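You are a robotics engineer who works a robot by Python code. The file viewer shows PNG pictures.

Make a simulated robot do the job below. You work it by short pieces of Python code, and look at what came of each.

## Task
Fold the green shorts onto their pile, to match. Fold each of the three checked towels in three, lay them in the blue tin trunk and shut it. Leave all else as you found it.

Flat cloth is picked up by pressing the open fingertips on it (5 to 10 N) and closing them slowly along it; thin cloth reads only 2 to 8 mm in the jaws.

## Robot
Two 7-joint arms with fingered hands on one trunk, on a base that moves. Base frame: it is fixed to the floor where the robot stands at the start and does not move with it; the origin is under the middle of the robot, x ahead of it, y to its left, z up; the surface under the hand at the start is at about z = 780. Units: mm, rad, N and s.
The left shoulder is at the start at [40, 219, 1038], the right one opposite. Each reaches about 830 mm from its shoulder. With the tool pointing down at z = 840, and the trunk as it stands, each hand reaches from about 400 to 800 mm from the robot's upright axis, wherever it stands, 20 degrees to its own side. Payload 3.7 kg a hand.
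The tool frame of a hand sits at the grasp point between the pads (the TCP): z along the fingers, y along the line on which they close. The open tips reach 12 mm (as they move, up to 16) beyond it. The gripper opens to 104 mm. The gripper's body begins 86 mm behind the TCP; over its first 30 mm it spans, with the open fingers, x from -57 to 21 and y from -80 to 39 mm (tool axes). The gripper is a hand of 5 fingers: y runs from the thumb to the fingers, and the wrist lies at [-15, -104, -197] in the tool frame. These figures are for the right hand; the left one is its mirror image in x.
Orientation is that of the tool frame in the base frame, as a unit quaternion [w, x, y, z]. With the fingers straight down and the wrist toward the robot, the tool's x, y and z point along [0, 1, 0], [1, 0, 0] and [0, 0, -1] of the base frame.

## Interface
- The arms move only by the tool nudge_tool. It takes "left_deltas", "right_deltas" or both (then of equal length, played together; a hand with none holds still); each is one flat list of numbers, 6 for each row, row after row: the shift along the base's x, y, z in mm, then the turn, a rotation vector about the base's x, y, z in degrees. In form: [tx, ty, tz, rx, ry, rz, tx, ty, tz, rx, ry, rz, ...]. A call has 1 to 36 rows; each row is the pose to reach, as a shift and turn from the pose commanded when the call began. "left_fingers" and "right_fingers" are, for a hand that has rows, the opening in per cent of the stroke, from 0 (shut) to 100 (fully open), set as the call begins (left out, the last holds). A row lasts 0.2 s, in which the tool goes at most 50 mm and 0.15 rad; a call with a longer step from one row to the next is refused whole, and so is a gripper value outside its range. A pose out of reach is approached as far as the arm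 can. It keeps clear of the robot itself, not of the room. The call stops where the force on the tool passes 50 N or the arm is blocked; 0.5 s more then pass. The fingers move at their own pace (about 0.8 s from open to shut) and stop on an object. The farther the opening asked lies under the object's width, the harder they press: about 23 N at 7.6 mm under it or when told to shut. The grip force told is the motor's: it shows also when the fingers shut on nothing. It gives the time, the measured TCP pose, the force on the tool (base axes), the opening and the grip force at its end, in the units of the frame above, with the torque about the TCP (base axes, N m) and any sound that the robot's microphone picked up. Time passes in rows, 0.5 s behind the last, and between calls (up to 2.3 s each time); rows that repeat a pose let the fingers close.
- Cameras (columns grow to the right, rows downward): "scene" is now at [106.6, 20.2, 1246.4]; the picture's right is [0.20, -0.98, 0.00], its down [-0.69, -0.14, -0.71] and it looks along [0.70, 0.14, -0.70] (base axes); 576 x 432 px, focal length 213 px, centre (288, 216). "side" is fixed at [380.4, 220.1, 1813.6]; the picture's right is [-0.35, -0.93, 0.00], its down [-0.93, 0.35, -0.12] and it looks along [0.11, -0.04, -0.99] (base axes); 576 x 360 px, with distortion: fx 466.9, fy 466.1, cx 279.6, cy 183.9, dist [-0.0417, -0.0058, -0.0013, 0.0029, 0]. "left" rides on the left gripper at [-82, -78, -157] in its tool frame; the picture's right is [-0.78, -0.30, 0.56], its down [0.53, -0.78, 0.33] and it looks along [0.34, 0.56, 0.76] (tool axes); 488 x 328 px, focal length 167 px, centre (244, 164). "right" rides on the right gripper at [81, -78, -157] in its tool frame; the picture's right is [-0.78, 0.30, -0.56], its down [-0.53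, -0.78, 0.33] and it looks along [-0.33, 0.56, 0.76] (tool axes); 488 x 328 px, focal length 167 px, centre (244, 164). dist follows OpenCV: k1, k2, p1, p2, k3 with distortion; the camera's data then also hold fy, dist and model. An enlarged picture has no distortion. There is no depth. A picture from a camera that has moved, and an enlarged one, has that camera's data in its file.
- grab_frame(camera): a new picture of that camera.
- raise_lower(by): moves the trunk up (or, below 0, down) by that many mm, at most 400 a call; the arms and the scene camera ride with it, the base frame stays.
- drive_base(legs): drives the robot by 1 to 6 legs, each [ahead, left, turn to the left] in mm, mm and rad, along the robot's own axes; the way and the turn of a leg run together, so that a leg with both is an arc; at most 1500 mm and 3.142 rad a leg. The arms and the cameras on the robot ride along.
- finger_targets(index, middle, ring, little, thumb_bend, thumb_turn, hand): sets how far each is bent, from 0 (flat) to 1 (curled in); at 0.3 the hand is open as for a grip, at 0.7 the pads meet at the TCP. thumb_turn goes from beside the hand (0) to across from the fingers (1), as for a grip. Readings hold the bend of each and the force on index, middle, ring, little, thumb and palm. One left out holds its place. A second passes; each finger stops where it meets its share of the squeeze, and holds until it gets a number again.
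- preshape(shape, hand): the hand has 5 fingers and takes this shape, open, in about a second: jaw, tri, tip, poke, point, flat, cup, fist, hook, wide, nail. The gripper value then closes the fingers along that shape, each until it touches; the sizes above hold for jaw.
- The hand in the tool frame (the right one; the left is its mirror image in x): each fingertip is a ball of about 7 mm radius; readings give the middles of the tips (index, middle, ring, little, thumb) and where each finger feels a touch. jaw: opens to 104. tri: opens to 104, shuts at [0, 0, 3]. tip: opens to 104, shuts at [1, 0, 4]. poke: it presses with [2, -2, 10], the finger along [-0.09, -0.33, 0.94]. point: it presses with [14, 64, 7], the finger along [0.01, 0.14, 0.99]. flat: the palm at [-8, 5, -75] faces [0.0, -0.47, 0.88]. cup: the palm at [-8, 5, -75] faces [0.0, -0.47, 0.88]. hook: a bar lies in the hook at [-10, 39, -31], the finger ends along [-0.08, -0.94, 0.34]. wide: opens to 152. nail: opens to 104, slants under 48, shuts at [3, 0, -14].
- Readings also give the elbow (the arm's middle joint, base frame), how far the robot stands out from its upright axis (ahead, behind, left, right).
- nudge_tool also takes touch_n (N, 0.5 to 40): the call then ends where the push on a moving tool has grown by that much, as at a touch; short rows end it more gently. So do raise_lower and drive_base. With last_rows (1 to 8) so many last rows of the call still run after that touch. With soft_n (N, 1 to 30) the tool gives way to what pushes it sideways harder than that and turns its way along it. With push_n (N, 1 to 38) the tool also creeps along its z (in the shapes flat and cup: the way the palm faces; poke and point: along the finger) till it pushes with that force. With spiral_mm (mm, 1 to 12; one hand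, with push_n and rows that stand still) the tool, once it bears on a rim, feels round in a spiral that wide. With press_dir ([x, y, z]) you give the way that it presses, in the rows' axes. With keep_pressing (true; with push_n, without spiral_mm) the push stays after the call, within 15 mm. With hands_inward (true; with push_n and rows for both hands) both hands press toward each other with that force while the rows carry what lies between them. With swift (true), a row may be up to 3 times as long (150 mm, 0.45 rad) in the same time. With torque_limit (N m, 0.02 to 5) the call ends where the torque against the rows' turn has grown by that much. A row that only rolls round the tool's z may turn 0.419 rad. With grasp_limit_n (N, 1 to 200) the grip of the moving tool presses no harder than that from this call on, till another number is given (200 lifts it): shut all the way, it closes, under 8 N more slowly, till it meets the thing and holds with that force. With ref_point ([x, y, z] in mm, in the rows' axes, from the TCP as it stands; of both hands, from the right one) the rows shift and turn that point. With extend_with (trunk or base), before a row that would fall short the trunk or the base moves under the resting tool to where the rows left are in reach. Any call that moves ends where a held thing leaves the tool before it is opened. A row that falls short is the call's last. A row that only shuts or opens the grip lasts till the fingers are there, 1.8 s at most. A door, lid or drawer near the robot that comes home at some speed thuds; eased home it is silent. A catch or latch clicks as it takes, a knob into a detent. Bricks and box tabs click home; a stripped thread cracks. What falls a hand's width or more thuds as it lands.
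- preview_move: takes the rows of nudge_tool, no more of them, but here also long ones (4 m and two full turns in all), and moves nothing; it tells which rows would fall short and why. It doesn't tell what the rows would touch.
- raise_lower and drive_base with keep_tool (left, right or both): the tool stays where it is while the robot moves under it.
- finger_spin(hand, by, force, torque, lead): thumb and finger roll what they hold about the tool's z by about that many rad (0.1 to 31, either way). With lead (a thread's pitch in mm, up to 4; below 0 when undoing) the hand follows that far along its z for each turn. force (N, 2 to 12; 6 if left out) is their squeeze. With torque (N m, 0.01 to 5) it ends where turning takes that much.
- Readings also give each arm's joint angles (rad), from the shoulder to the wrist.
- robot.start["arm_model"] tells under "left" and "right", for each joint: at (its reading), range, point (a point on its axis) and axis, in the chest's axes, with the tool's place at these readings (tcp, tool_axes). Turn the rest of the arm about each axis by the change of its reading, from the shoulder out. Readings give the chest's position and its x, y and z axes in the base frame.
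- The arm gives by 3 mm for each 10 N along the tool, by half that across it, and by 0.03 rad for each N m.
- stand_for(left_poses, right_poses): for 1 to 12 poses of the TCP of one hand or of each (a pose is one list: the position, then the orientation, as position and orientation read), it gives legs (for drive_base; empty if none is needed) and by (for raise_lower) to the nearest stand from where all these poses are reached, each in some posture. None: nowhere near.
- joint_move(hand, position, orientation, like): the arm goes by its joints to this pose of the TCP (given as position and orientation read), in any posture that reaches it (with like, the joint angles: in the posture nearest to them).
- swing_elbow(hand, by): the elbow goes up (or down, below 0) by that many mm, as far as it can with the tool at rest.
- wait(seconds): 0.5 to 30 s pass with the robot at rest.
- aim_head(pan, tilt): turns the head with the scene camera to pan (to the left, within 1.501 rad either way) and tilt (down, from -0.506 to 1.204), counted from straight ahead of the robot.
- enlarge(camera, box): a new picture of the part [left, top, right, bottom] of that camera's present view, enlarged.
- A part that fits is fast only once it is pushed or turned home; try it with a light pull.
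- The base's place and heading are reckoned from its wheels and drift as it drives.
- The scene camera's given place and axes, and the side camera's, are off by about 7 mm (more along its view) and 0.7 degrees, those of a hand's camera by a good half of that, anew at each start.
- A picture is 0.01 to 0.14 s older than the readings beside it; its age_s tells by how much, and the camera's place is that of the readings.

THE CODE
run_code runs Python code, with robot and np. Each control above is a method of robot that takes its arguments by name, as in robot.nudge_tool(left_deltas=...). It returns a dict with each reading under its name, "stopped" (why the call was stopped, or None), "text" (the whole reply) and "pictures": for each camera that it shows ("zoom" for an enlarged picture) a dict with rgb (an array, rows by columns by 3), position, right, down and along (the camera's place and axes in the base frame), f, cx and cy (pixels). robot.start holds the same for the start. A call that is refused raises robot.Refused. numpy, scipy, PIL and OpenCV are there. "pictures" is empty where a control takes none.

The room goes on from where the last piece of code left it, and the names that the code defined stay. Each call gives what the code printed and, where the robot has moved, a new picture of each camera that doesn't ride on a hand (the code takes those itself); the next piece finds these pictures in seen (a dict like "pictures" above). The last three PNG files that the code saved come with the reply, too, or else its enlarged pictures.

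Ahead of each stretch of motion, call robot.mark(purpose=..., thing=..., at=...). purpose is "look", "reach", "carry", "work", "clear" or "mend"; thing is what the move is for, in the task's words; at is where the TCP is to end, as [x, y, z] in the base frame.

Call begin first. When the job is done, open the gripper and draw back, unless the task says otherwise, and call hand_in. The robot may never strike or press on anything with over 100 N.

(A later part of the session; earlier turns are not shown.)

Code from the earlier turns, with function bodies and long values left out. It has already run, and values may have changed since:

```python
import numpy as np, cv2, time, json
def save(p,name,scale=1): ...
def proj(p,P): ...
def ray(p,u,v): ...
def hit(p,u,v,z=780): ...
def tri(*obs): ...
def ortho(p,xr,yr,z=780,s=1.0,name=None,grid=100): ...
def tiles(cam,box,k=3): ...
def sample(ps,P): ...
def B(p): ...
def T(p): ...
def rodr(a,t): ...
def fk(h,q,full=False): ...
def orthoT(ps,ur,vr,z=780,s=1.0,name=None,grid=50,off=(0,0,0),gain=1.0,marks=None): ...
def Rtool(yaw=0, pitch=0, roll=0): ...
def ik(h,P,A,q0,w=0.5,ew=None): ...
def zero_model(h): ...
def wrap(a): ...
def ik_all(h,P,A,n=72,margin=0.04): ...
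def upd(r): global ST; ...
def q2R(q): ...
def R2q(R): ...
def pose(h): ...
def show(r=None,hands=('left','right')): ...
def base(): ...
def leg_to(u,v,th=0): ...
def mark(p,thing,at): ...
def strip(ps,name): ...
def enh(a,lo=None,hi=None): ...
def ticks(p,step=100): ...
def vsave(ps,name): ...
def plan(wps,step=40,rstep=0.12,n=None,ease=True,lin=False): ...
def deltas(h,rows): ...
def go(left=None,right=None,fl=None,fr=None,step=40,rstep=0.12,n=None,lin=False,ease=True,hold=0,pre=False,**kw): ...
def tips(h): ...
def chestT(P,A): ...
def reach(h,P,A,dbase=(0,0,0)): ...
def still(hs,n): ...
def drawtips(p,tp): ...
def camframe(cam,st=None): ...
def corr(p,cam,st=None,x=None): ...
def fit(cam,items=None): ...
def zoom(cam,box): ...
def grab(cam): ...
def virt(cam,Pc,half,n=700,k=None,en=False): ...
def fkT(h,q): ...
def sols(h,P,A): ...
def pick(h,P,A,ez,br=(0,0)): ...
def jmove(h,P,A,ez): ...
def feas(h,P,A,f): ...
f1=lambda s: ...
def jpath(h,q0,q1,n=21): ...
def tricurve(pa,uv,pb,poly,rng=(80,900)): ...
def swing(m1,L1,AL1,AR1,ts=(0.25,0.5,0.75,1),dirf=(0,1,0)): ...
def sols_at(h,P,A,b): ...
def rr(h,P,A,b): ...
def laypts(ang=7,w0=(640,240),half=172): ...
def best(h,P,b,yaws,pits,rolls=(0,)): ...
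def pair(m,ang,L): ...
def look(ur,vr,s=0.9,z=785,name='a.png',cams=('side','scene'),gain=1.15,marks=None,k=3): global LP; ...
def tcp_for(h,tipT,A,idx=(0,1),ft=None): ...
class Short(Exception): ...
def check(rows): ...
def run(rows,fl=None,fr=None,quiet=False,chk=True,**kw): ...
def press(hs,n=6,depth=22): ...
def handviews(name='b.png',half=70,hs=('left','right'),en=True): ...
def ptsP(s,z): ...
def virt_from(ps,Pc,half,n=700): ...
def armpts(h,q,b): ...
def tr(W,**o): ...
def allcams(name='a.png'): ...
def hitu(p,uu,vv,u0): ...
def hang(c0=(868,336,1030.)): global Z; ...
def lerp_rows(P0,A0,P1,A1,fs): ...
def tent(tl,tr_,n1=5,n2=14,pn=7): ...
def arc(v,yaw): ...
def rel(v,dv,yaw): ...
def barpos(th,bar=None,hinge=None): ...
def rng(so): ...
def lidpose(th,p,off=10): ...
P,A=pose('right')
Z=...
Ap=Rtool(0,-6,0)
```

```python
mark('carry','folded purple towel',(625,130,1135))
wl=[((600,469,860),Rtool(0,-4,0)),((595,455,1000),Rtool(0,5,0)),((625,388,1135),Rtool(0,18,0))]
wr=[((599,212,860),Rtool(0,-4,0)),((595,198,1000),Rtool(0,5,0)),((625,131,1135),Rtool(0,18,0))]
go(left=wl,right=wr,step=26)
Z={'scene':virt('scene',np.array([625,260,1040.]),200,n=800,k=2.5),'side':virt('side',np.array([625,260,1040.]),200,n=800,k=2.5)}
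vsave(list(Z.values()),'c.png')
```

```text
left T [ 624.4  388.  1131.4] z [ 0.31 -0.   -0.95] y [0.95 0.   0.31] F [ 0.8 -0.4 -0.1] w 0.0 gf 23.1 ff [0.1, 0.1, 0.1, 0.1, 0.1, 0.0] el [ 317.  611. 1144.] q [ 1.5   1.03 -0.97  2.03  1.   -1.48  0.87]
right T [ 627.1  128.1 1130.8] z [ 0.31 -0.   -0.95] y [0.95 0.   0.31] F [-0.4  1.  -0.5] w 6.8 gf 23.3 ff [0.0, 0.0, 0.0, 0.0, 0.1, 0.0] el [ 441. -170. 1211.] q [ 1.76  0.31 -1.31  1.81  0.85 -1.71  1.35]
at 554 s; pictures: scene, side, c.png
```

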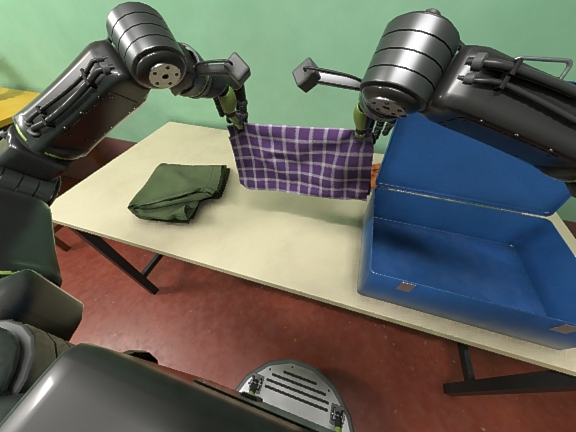

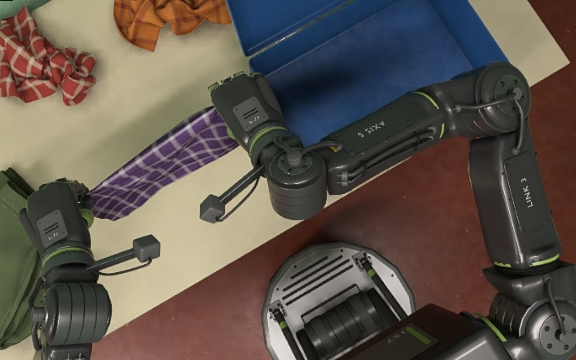

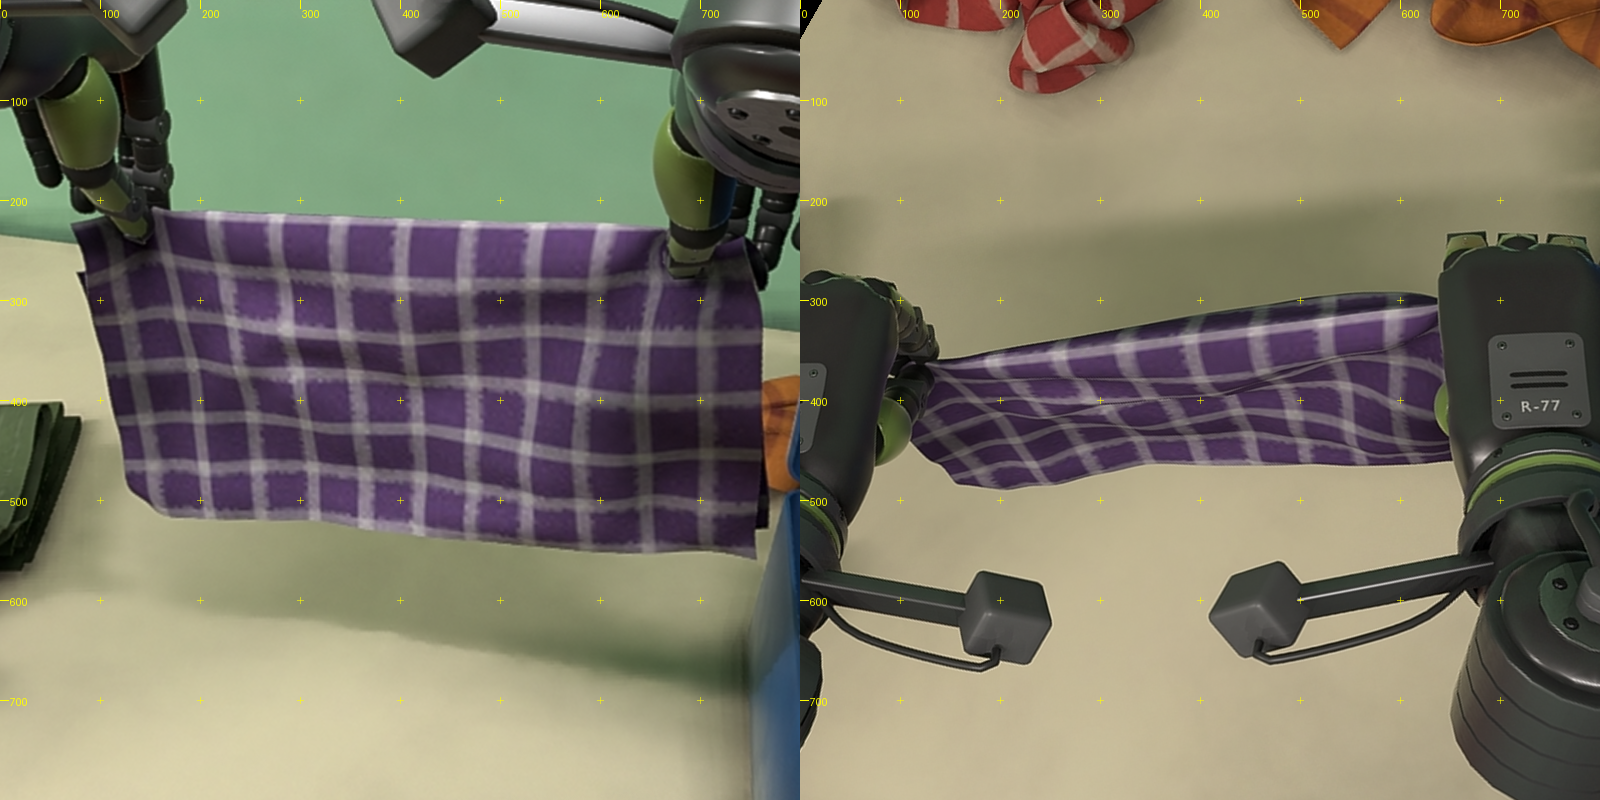

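```python
tr(Z,scene=(165,515),side=(160,483))
print(tricurve(Z['scene'],(500,542),Z['side'],[(200,488),(320,465),(500,463),(640,460)],rng=(300,900)))
Z2=[virt('scene',np.array([625,415,1050.]),110,n=600,k=5,en=True),virt('scene',np.array([625,105,1050.]),110,n=600,k=5,en=True),virt('left',np.array([625,390,1070.]),90,n=600,en=True)]
vsave(Z2,'b.png')
look((420,820),(-460,90),s=1.4,z=912,name='c.png',cams=('side','scene'),k=2)
```

```text
[609. 401. 947.] [7.8, 7.8] from hand 489.0
(array([605.9, 202.5, 974.4]), np.float64(1.3))
at 554 s; pictures: b.png, c.png
```

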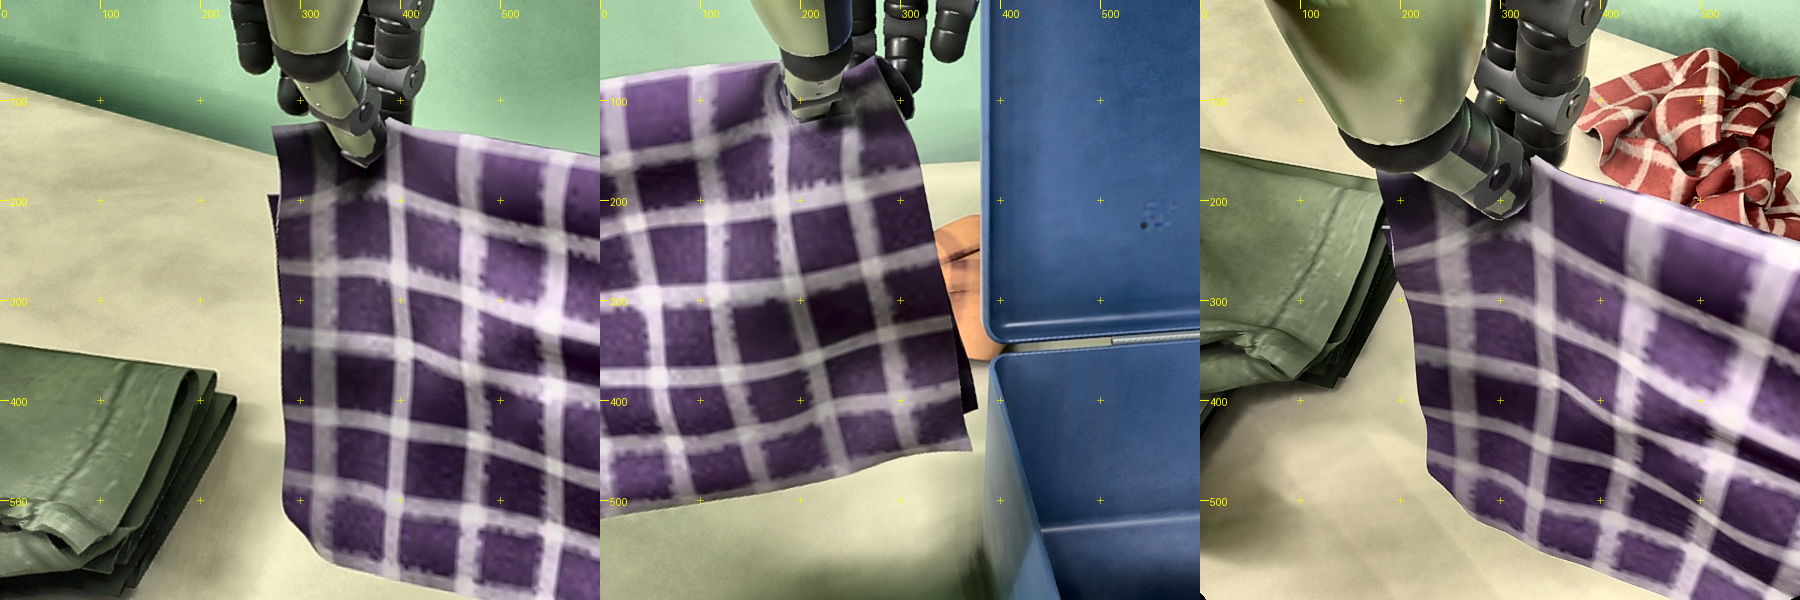

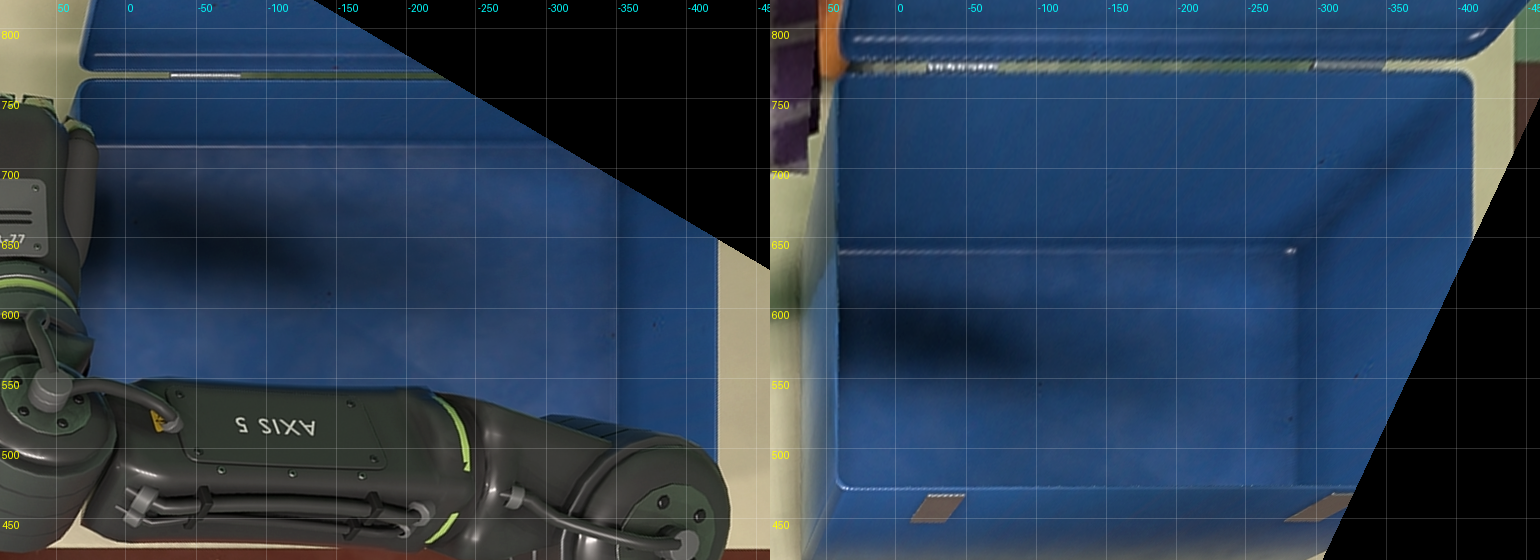

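```python
mark('carry','folded purple towel',(695,-315,803))
upd(robot.drive_base(legs=[leg_to(100,-190,0)]));print(base());show()
upd(robot.aim_head(pan=0.0,tilt=0.9))
look((420,820),(-460,90),s=1.4,z=912,name='c.png',cams=('side','scene'),k=2)
```

```text
(array([  92.8, -186.3]), -0.002, 1146.6)
left T [ 622.6   68.7 1131.3] z [ 0.31 -0.   -0.95] y [0.95 0.   0.31] F [ 0.4 -0.4 -0.4] w 0.0 gf 22.9 ff [0.0, 0.0, 0.1, 0.0, 0.1, 0.1] el [ 315.  292. 1146.] q [ 1.5   1.04 -0.97  2.03  1.   -1.48  0.87]
right T [ 624.4 -189.8 1131.2] z [ 0.31 -0.   -0.95] y [0.95 0.   0.31] F [-0.2  1.3 -0.3] w 6.8 gf 22.9 ff [0.0, 0.0, 0.0, 0.1, 0.0, 0.0] el [ 442. -489. 1205.] q [ 1.76  0.31 -1.31  1.81  0.85 -1.71  1.35]
at 559 s; pictures: scene, side, c.png
```

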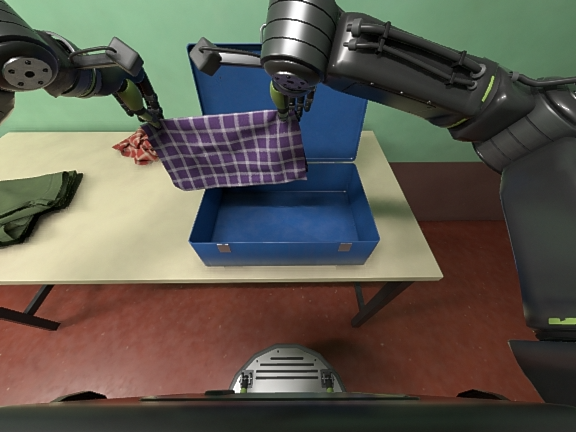

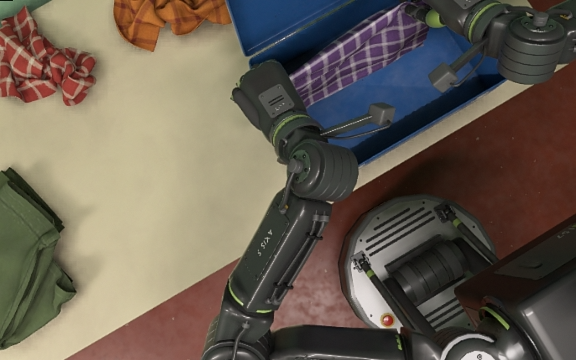

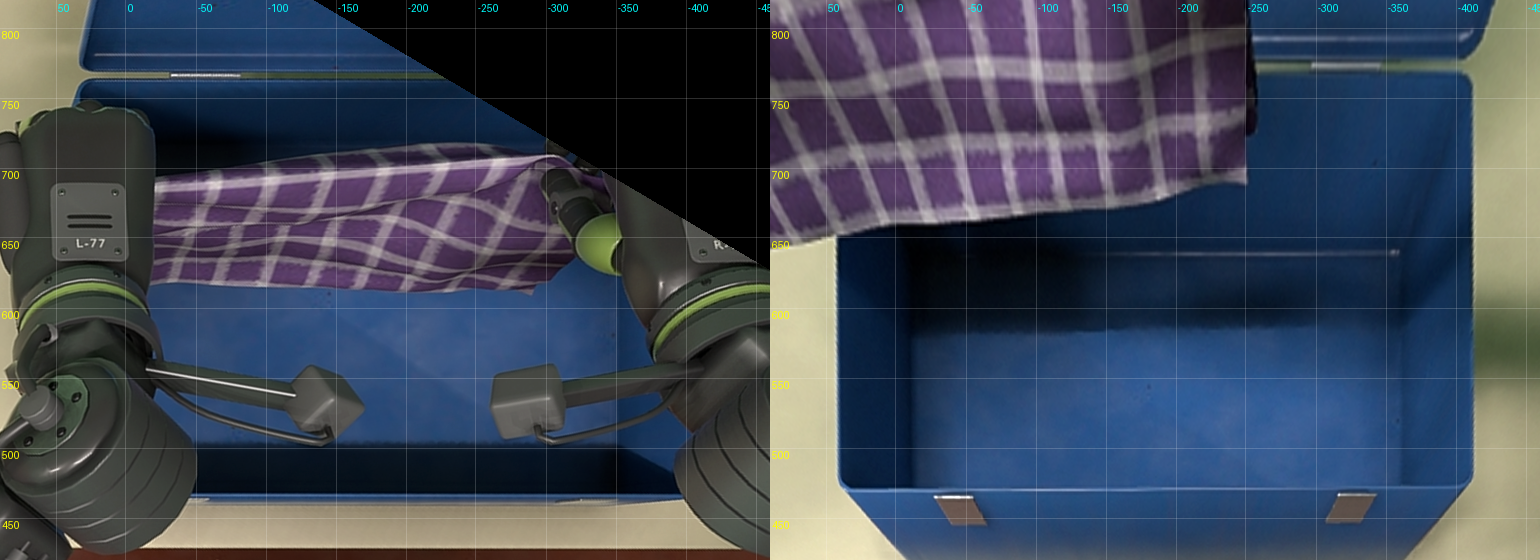

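```python
def both(pts,vl,vr): return dict(left=[((u,vl,z),Rtool(0,p,0)) for u,z,p in pts],right=[((u,vr,z),Rtool(0,p,0)) for u,z,p in pts])
vl,vr=-56,-314
go(**both([(590,1128,12),(545,1070,2),(520,1000,-4)],vl,vr),step=26,quiet=True,hold=2)
go(**both([(552,950,-2),(615,890,0),(672,838,2),(694,812,3)],vl,vr),step=26)
look((450,790),(-430,60),s=1.7,z=790,name='c.png',cams=('side','scene'),k=3,gain=1.6)
```

```text
left T [694.1 -54.7 810.2] z [ 0.05  0.01 -1.  ] y [ 1.   -0.    0.05] F [ 0.5 -2.   0.7] w 0.0 gf 22.7 ff [0.0, 0.1, 0.1, 0.0, 0.0, 0.1] el [ 391.  186. 1032.] q [ 1.14  0.57 -1.4   1.54  0.59 -1.12  1.11]
right T [ 695.4 -315.4  811.5] z [ 0.05 -0.01 -1.  ] y [ 1.   -0.    0.05] F [ 1.3  1.3 -0.8] w 6.7 gf 22.7 ff [0.0, 0.0, 0.1, 0.0, 0.0, 0.0] el [ 403. -557. 1046.] q [ 1.2   0.56 -1.48  1.52  0.62 -1.11  1.17]
at 566 s; pictures: scene, side, c.png
```

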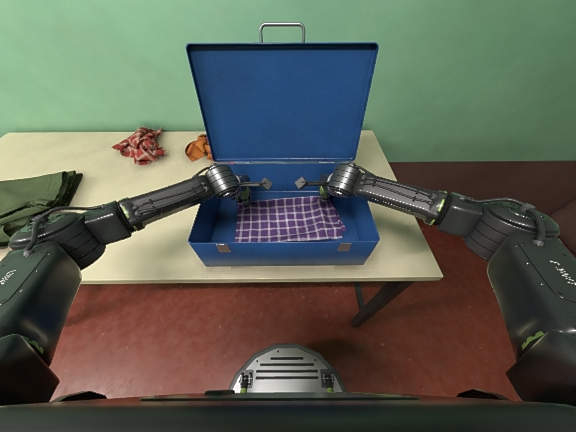

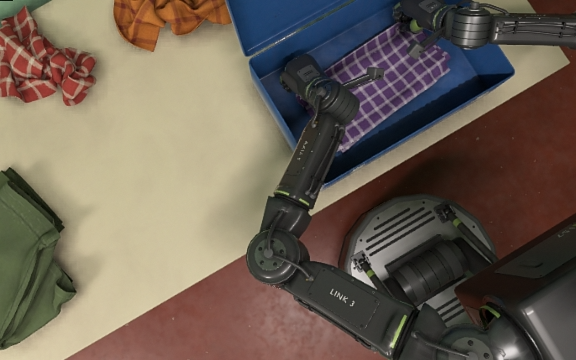

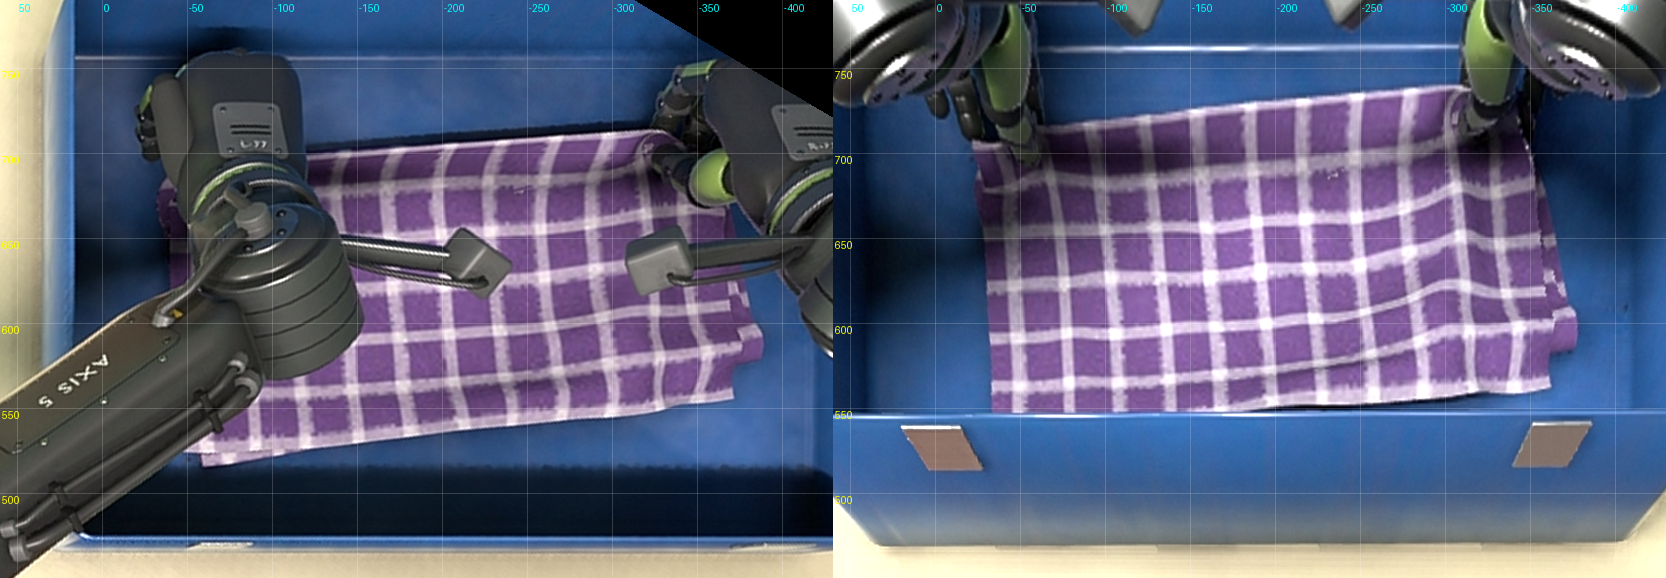

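```python
mark('clear','folded purple towel',(660,-314,990))
def relz(h,du):
    P,A=pose(h);return [(P+[du*.5,0,-2],A),(P+[du,0,0],A),(P+[du,0,14],A),(P+[du-6,0,50],A),(P+[-8,0,95],A),(P+[-22,0,140],A),(P+[-32,0,170],A),(P+[-36,0,180],A)]
run({'left':relz('left',6),'right':relz('right',6)},fl=30,fr=30)
look((450,790),(-430,60),s=1.7,z=790,name='c.png',cams=('left','right'),k=3,gain=1.5)
look((450,790),(-430,60),s=1.7,z=790,name='b.png',cams=('side','scene'),k=3,gain=1.5)
```

```text
left T [657.6 -56.  991. ] z [ 0.05  0.01 -1.  ] y [ 1.   -0.    0.05] F [-1.  -0.4  0.7] w 32.3 gf 0.1 ff [0.0, 0.0, 0.0, 0.0, 0.0, 0.1] el [ 402.  206. 1110.] q [ 1.43  0.65 -1.26  1.8   0.88 -1.49  1.07]
right T [ 657.9 -317.6  992.8] z [ 0.05 -0.01 -1.  ] y [ 1.   -0.    0.05] F [-0.2  0.2  0.9] w 31.7 gf 0.1 ff [0.0, 0.0, 0.1, 0.0, 0.0, 0.0] el [ 401. -582. 1132.] q [ 1.5   0.65 -1.34  1.79  0.92 -1.46  1.11]
at 568 s; pictures: scene, side, c.png, b.png
```

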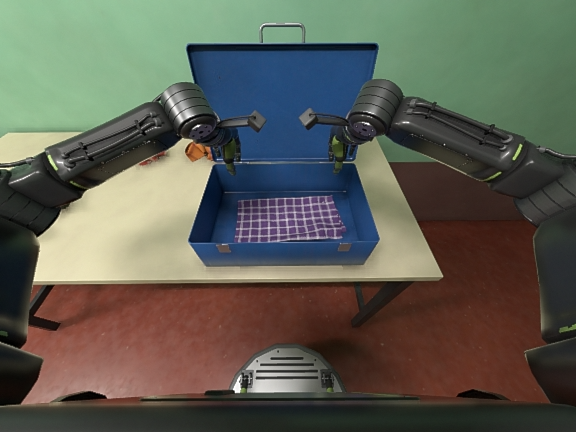

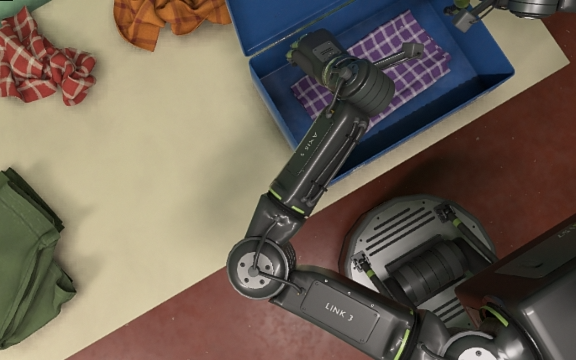

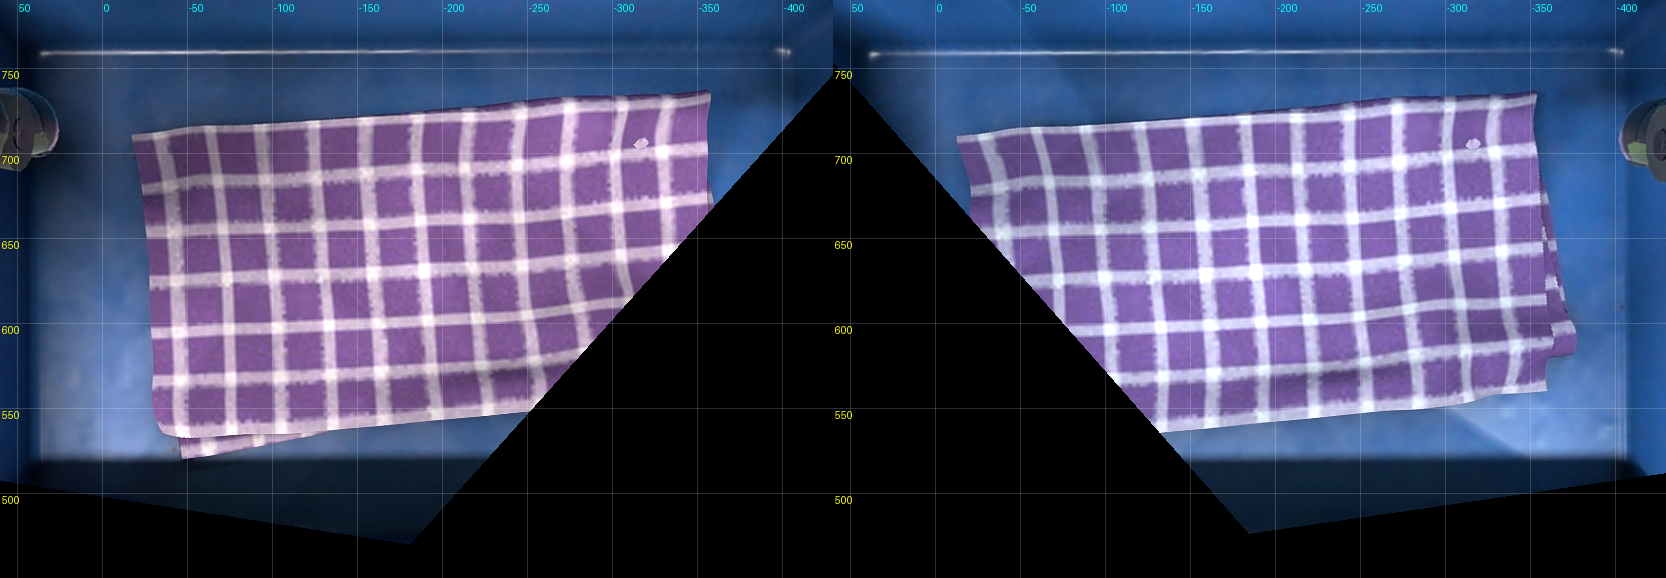

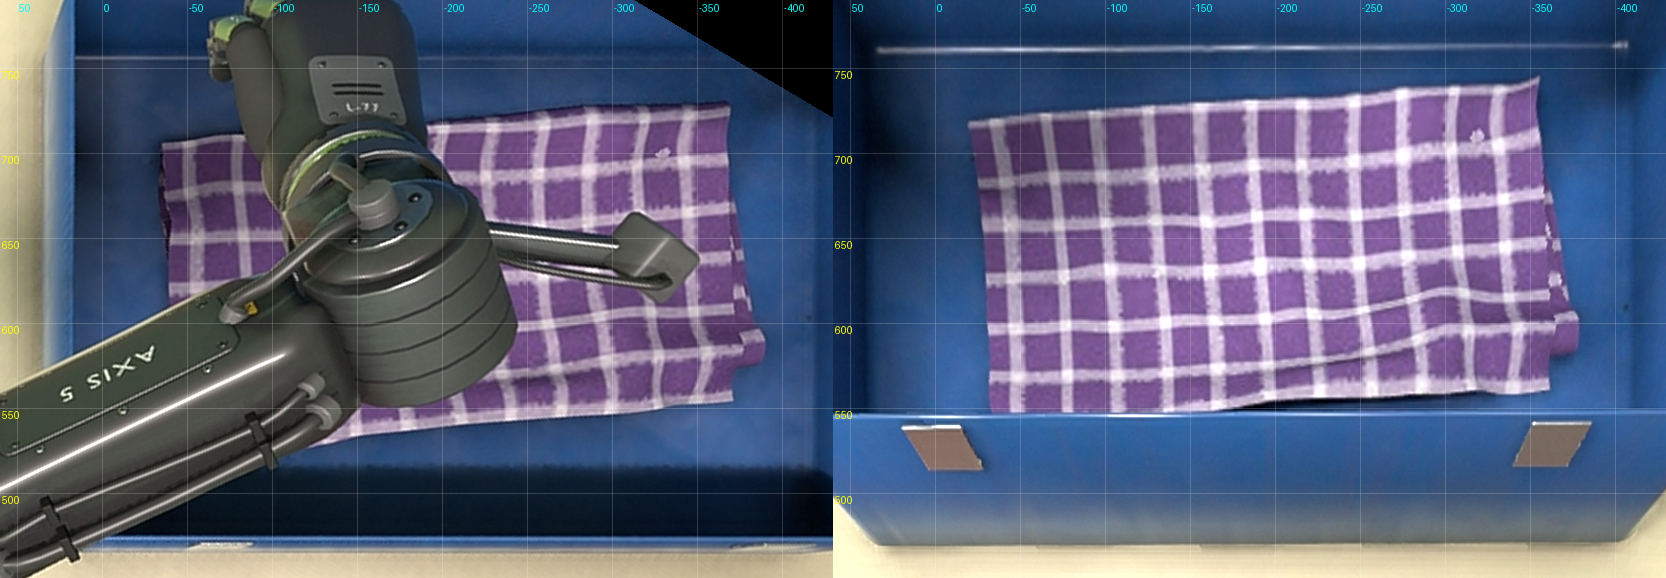

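```python
look((880,1200),(-60,660),s=2.2,z=790,name='c.png',cams=('side',),k=5,gain=1.2)
```

```text
at 568 s; pictures: c.png
```

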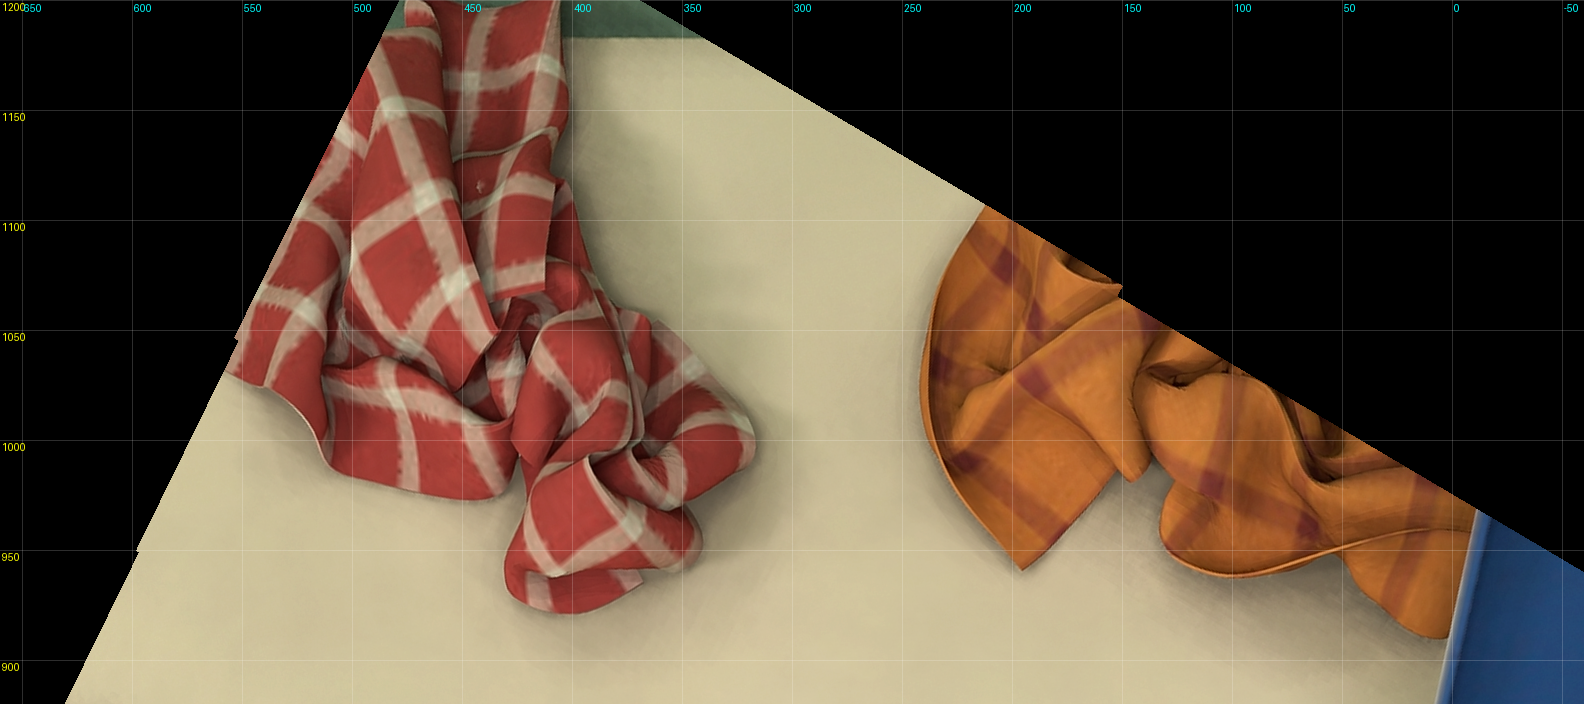

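```python
mark('reach','corner of the orange towel',(978,195,795))
b0=base()[0]
upd(robot.drive_base(legs=[[60,335-b0[1],0],[255-b0[0]-60,0,0]]));print(base());show()
upd(robot.aim_head(pan=0.0,tilt=0.8))
Z={c:virt(c,np.array([990,185,800.]),90,n=600,en=True) for c in ['scene','side','right']}
vsave(list(Z.values()),'c.png')
Z2={c:virt(c,np.array([1040,470,810.]),170,n=600,en=True) for c in ['scene','side','left']}
vsave(list(Z2.values()),'b.png')
```

```text
(array([263.1, 316.2]), -0.005, 1146.2)
left T [826.6 446.2 989.7] z [ 0.05  0.01 -1.  ] y [ 1.   -0.01  0.05] F [-0.5 -0.1 -0.1] w 32.3 gf 0.2 ff [0.0, 0.0, 0.0, 0.1, 0.1, 0.1] el [ 572.  709. 1112.] q [ 1.43  0.65 -1.26  1.81  0.88 -1.49  1.07]
right T [825.3 186.2 992.5] z [ 0.05 -0.01 -1.  ] y [ 1.   -0.01  0.05] F [ 0.3 -0.2 -0.6] w 31.7 gf 0.0 ff [0.0, 0.0, 0.0, 0.1, 0.0, 0.0] el [ 568.  -82. 1132.] q [ 1.5   0.65 -1.34  1.8   0.92 -1.46  1.11]
at 574 s; pictures: scene, side, c.png, b.png
```

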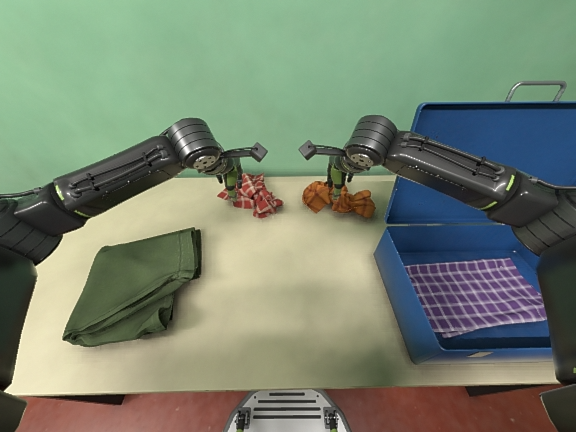

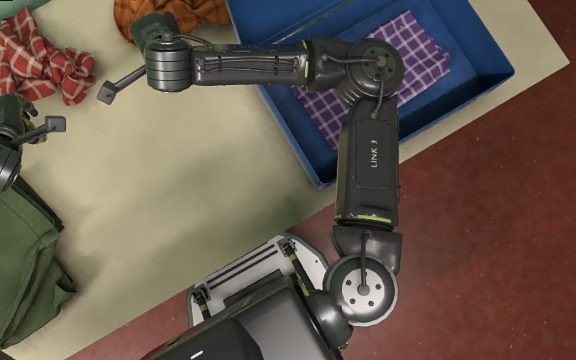

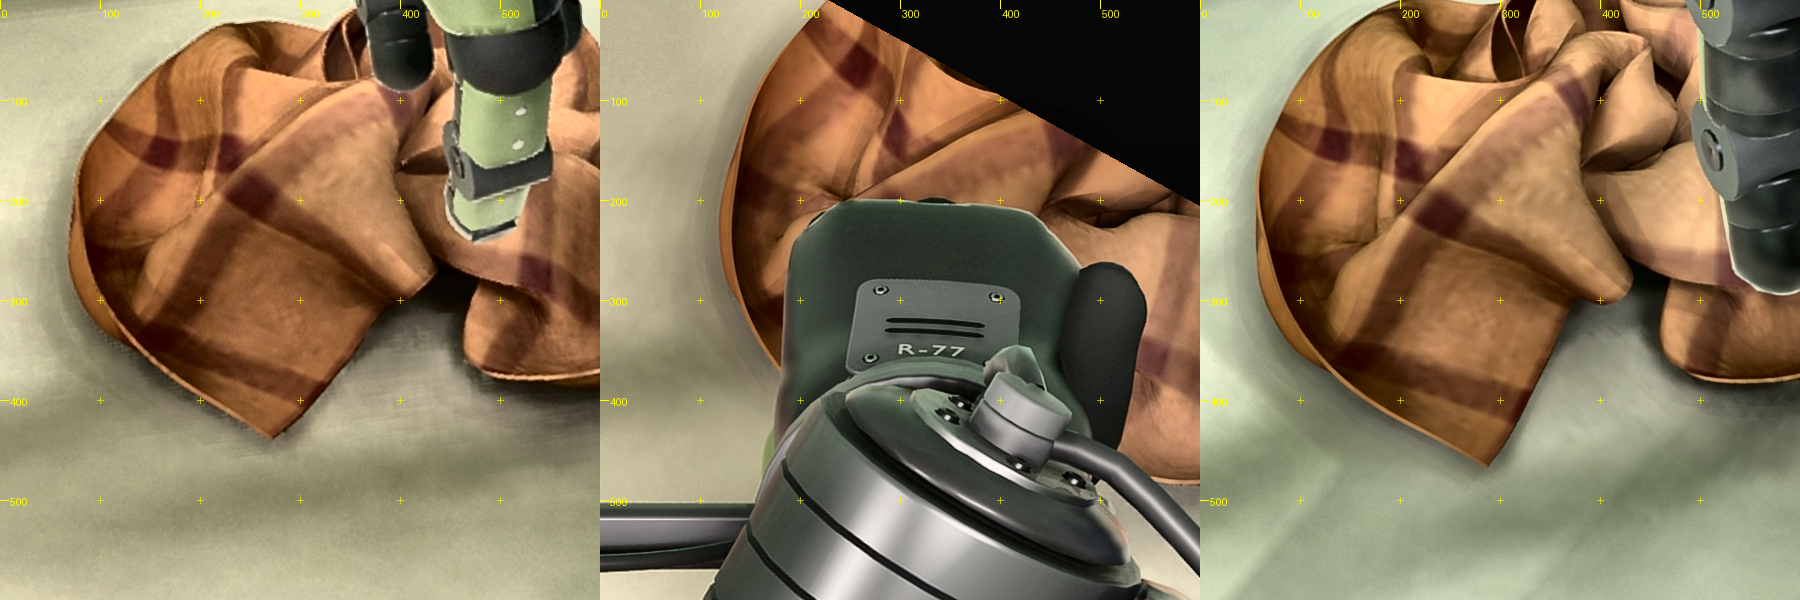

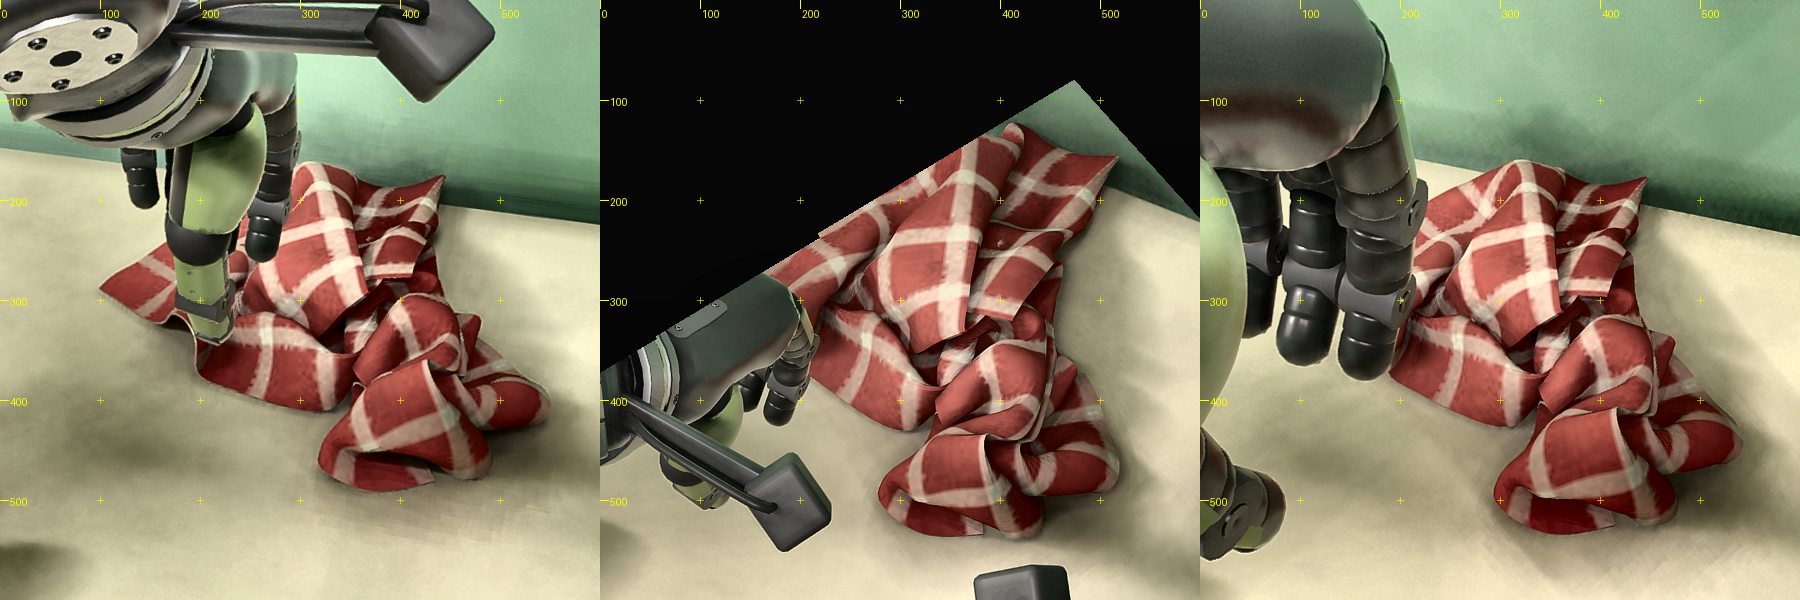

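```python
PA=pose('right')[0]
for nm,a,b_,s_ in [('tip',(273,438),(289,466),(942,195)),('cross L',(160,335),(158,357),(990,222)),('R edge',(312,398),(325,417),(958,178)),('ridge',(250,192),(243,212),(1025,191)),('nose',(420,275),(420,290),(985,145))]:
    X,e=tri((Z['scene'],*a),(Z['right'],*b_));X=T(X)
    o=T(np.asarray(Z['side']['position']));d=np.array([s_[0],s_[1],790.])-o
    print(nm,X.round(1),e,'side ray at that z',(o+d*(X[2]-o[2])/d[2]).round(1))
Zo={c:virt(c,np.array([970,205,795.]),55,n=800,en=True,k=6) for c in ['scene','right']}
vsave(list(Zo.values()),'c.png')
```

```text
tip [940.8 204.3 792.8] [0.9, 0.9] side ray at that z [940.6 194.9 792.8]
cross L [984.2 229.7 799.2] [1.1, 1.1] side ray at that z [984.8 221.4 799.2]
R edge [950.3 190.5 797.1] [0.6, 0.6] side ray at that z [954.2 177.8 797.1]
ridge [997.  198.9 838.3] [0.5, 0.5] side ray at that z [996.2 189.3 838.3]
nose [965.5 156.2 824.3] [1.7, 1.7] side ray at that z [965.9 145.3 824.3]
at 574 s; pictures: c.png
```

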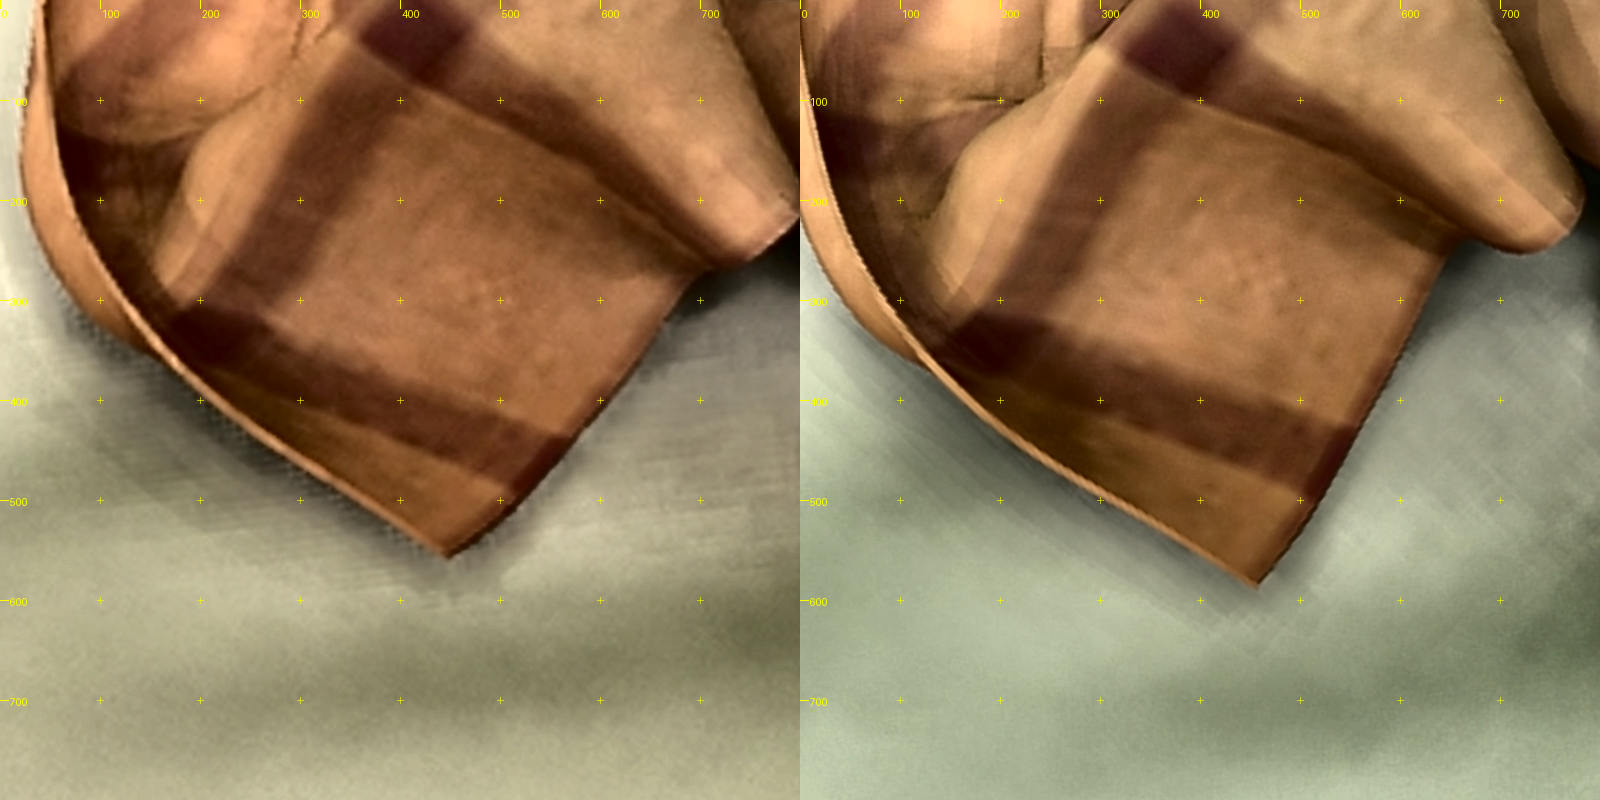

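```python
polyR=[(458,586),(380,533),(300,487),(220,438),(160,385),(110,318),(60,245),(25,160),(3,70)]
for uv in [(450,556),(400,522),(350,488),(300,456),(250,422),(200,385),(150,335),(100,262),(65,185),(45,90)]:
    print(uv,tricurve(Zo['scene'],uv,Zo['right'],polyR,rng=(600,1000)))
tr(Zo,scene=(215,345),right=(190,350));tr(Zo,scene=(540,463),right=(528,460));tr(Zo,scene=(450,556),right=(458,586));tr(Zo,scene=(700,272),right=(655,238))
o=T(np.asarray(Z['side']['position']))
for s_ in [(942,195),(955,207),(970,220),(990,232),(1020,238)]:
    d=np.array([s_[0],s_[1],790.])-o;print(s_,[(o+d*(z-o[2])/d[2]+[1,9.5,0]).round() for z in (790,800,810,820)])
```

```text
(450, 556) (array([940.7, 203.6, 792.8]), np.float64(13.2))
(400, 522) (array([942.6, 210.1, 798.5]), np.float64(0.6))
(350, 488) (array([949.1, 215.7, 799.7]), np.float64(0.1))
(300, 456) (array([954.6, 221.6, 801.5]), np.float64(0.6))
(250, 422) (array([960.6, 227.3, 803.3]), np.float64(0.8))
(200, 385) (array([966.8, 233.1, 805.4]), np.float64(0.5))
(150, 335) (array([977.9, 238.2, 805.5]), np.float64(0.3))
(100, 262) (array([992.1, 243. , 807.3]), np.float64(0.5))
(65, 185) (array([1002.3,  246.2,  813.2]), np.float64(0.4))
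(45, 90) (array([1006. ,  247.8,  827.4]), np.float64(0.2))
[986. 229. 795.] [1.3, 1.3] from hand 259.0
[959. 189. 790.] [1.2, 1.2] from hand 243.0
[941. 204. 793.] [0.9, 0.9] from hand 231.0
[987. 161. 796.] [1.8, 1.8] from hand 256.0
(942, 195) [array([943., 204., 790.]), array([938., 204., 800.]), array([933., 204., 810.]), array([928., 203., 820.])]
(955, 207) [array([956., 216., 790.]), array([951., 216., 800.]), array([945., 215., 810.]), array([940., 215., 820.])]
(970, 220) [array([971., 230., 790.]), array([966., 229., 800.]), array([960., 228., 810.]), array([955., 228., 820.])]
(990, 232) [array([991., 242., 790.]), array([985., 241., 800.]), array([980., 240., 810.]), array([974., 239., 820.])]
(1020, 238) [array([1021.,  248.,  790.]), array([1015.,  247.,  800.]), array([1009.,  246.,  810.]), array([1003.,  245.,  820.])]
at 574 s; pictures: none, as the robot has not moved
```

```python
Ao=Rtool(-20,2,0)
print(reach('right',(961,218,793),Ao))
go(right=[((920,212,920),Rtool(-14,4,0)),((958,218,850),Ao),((960,218,826),Ao)],fr=26,step=30)
print(tips('right').round())
Zo={c:virt(c,np.array([965,215,800.]),55,n=800,en=True,k=6) for c in ['scene','right']}
tp=tips('right')-[0,0,pose('right')[0][2]-794]
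vsave([drawtips(p,tp) for p in Zo.values()],'c.png')
```

```text
(34, 980, 1131)
right T [959.5 217.1 826.6] z [ 0.02 -0.02 -1.  ] y [ 0.94 -0.34  0.03] F [-0.4  0.5 -0.6] w 28.5 gf 0.1 ff [0.0, 0.0, 0.0, 0.1, 0.0, 0.0] el [ 611.   74. 1063.] q [ 1.3   0.13 -1.45  0.82  0.68 -1.14  1.21]
[[980. 216. 824.]
 [975. 199. 824.]
 [970. 184. 828.]
 [967. 169. 840.]
 [939. 224. 823.]]
at 576 s; pictures: scene, side, c.png
```

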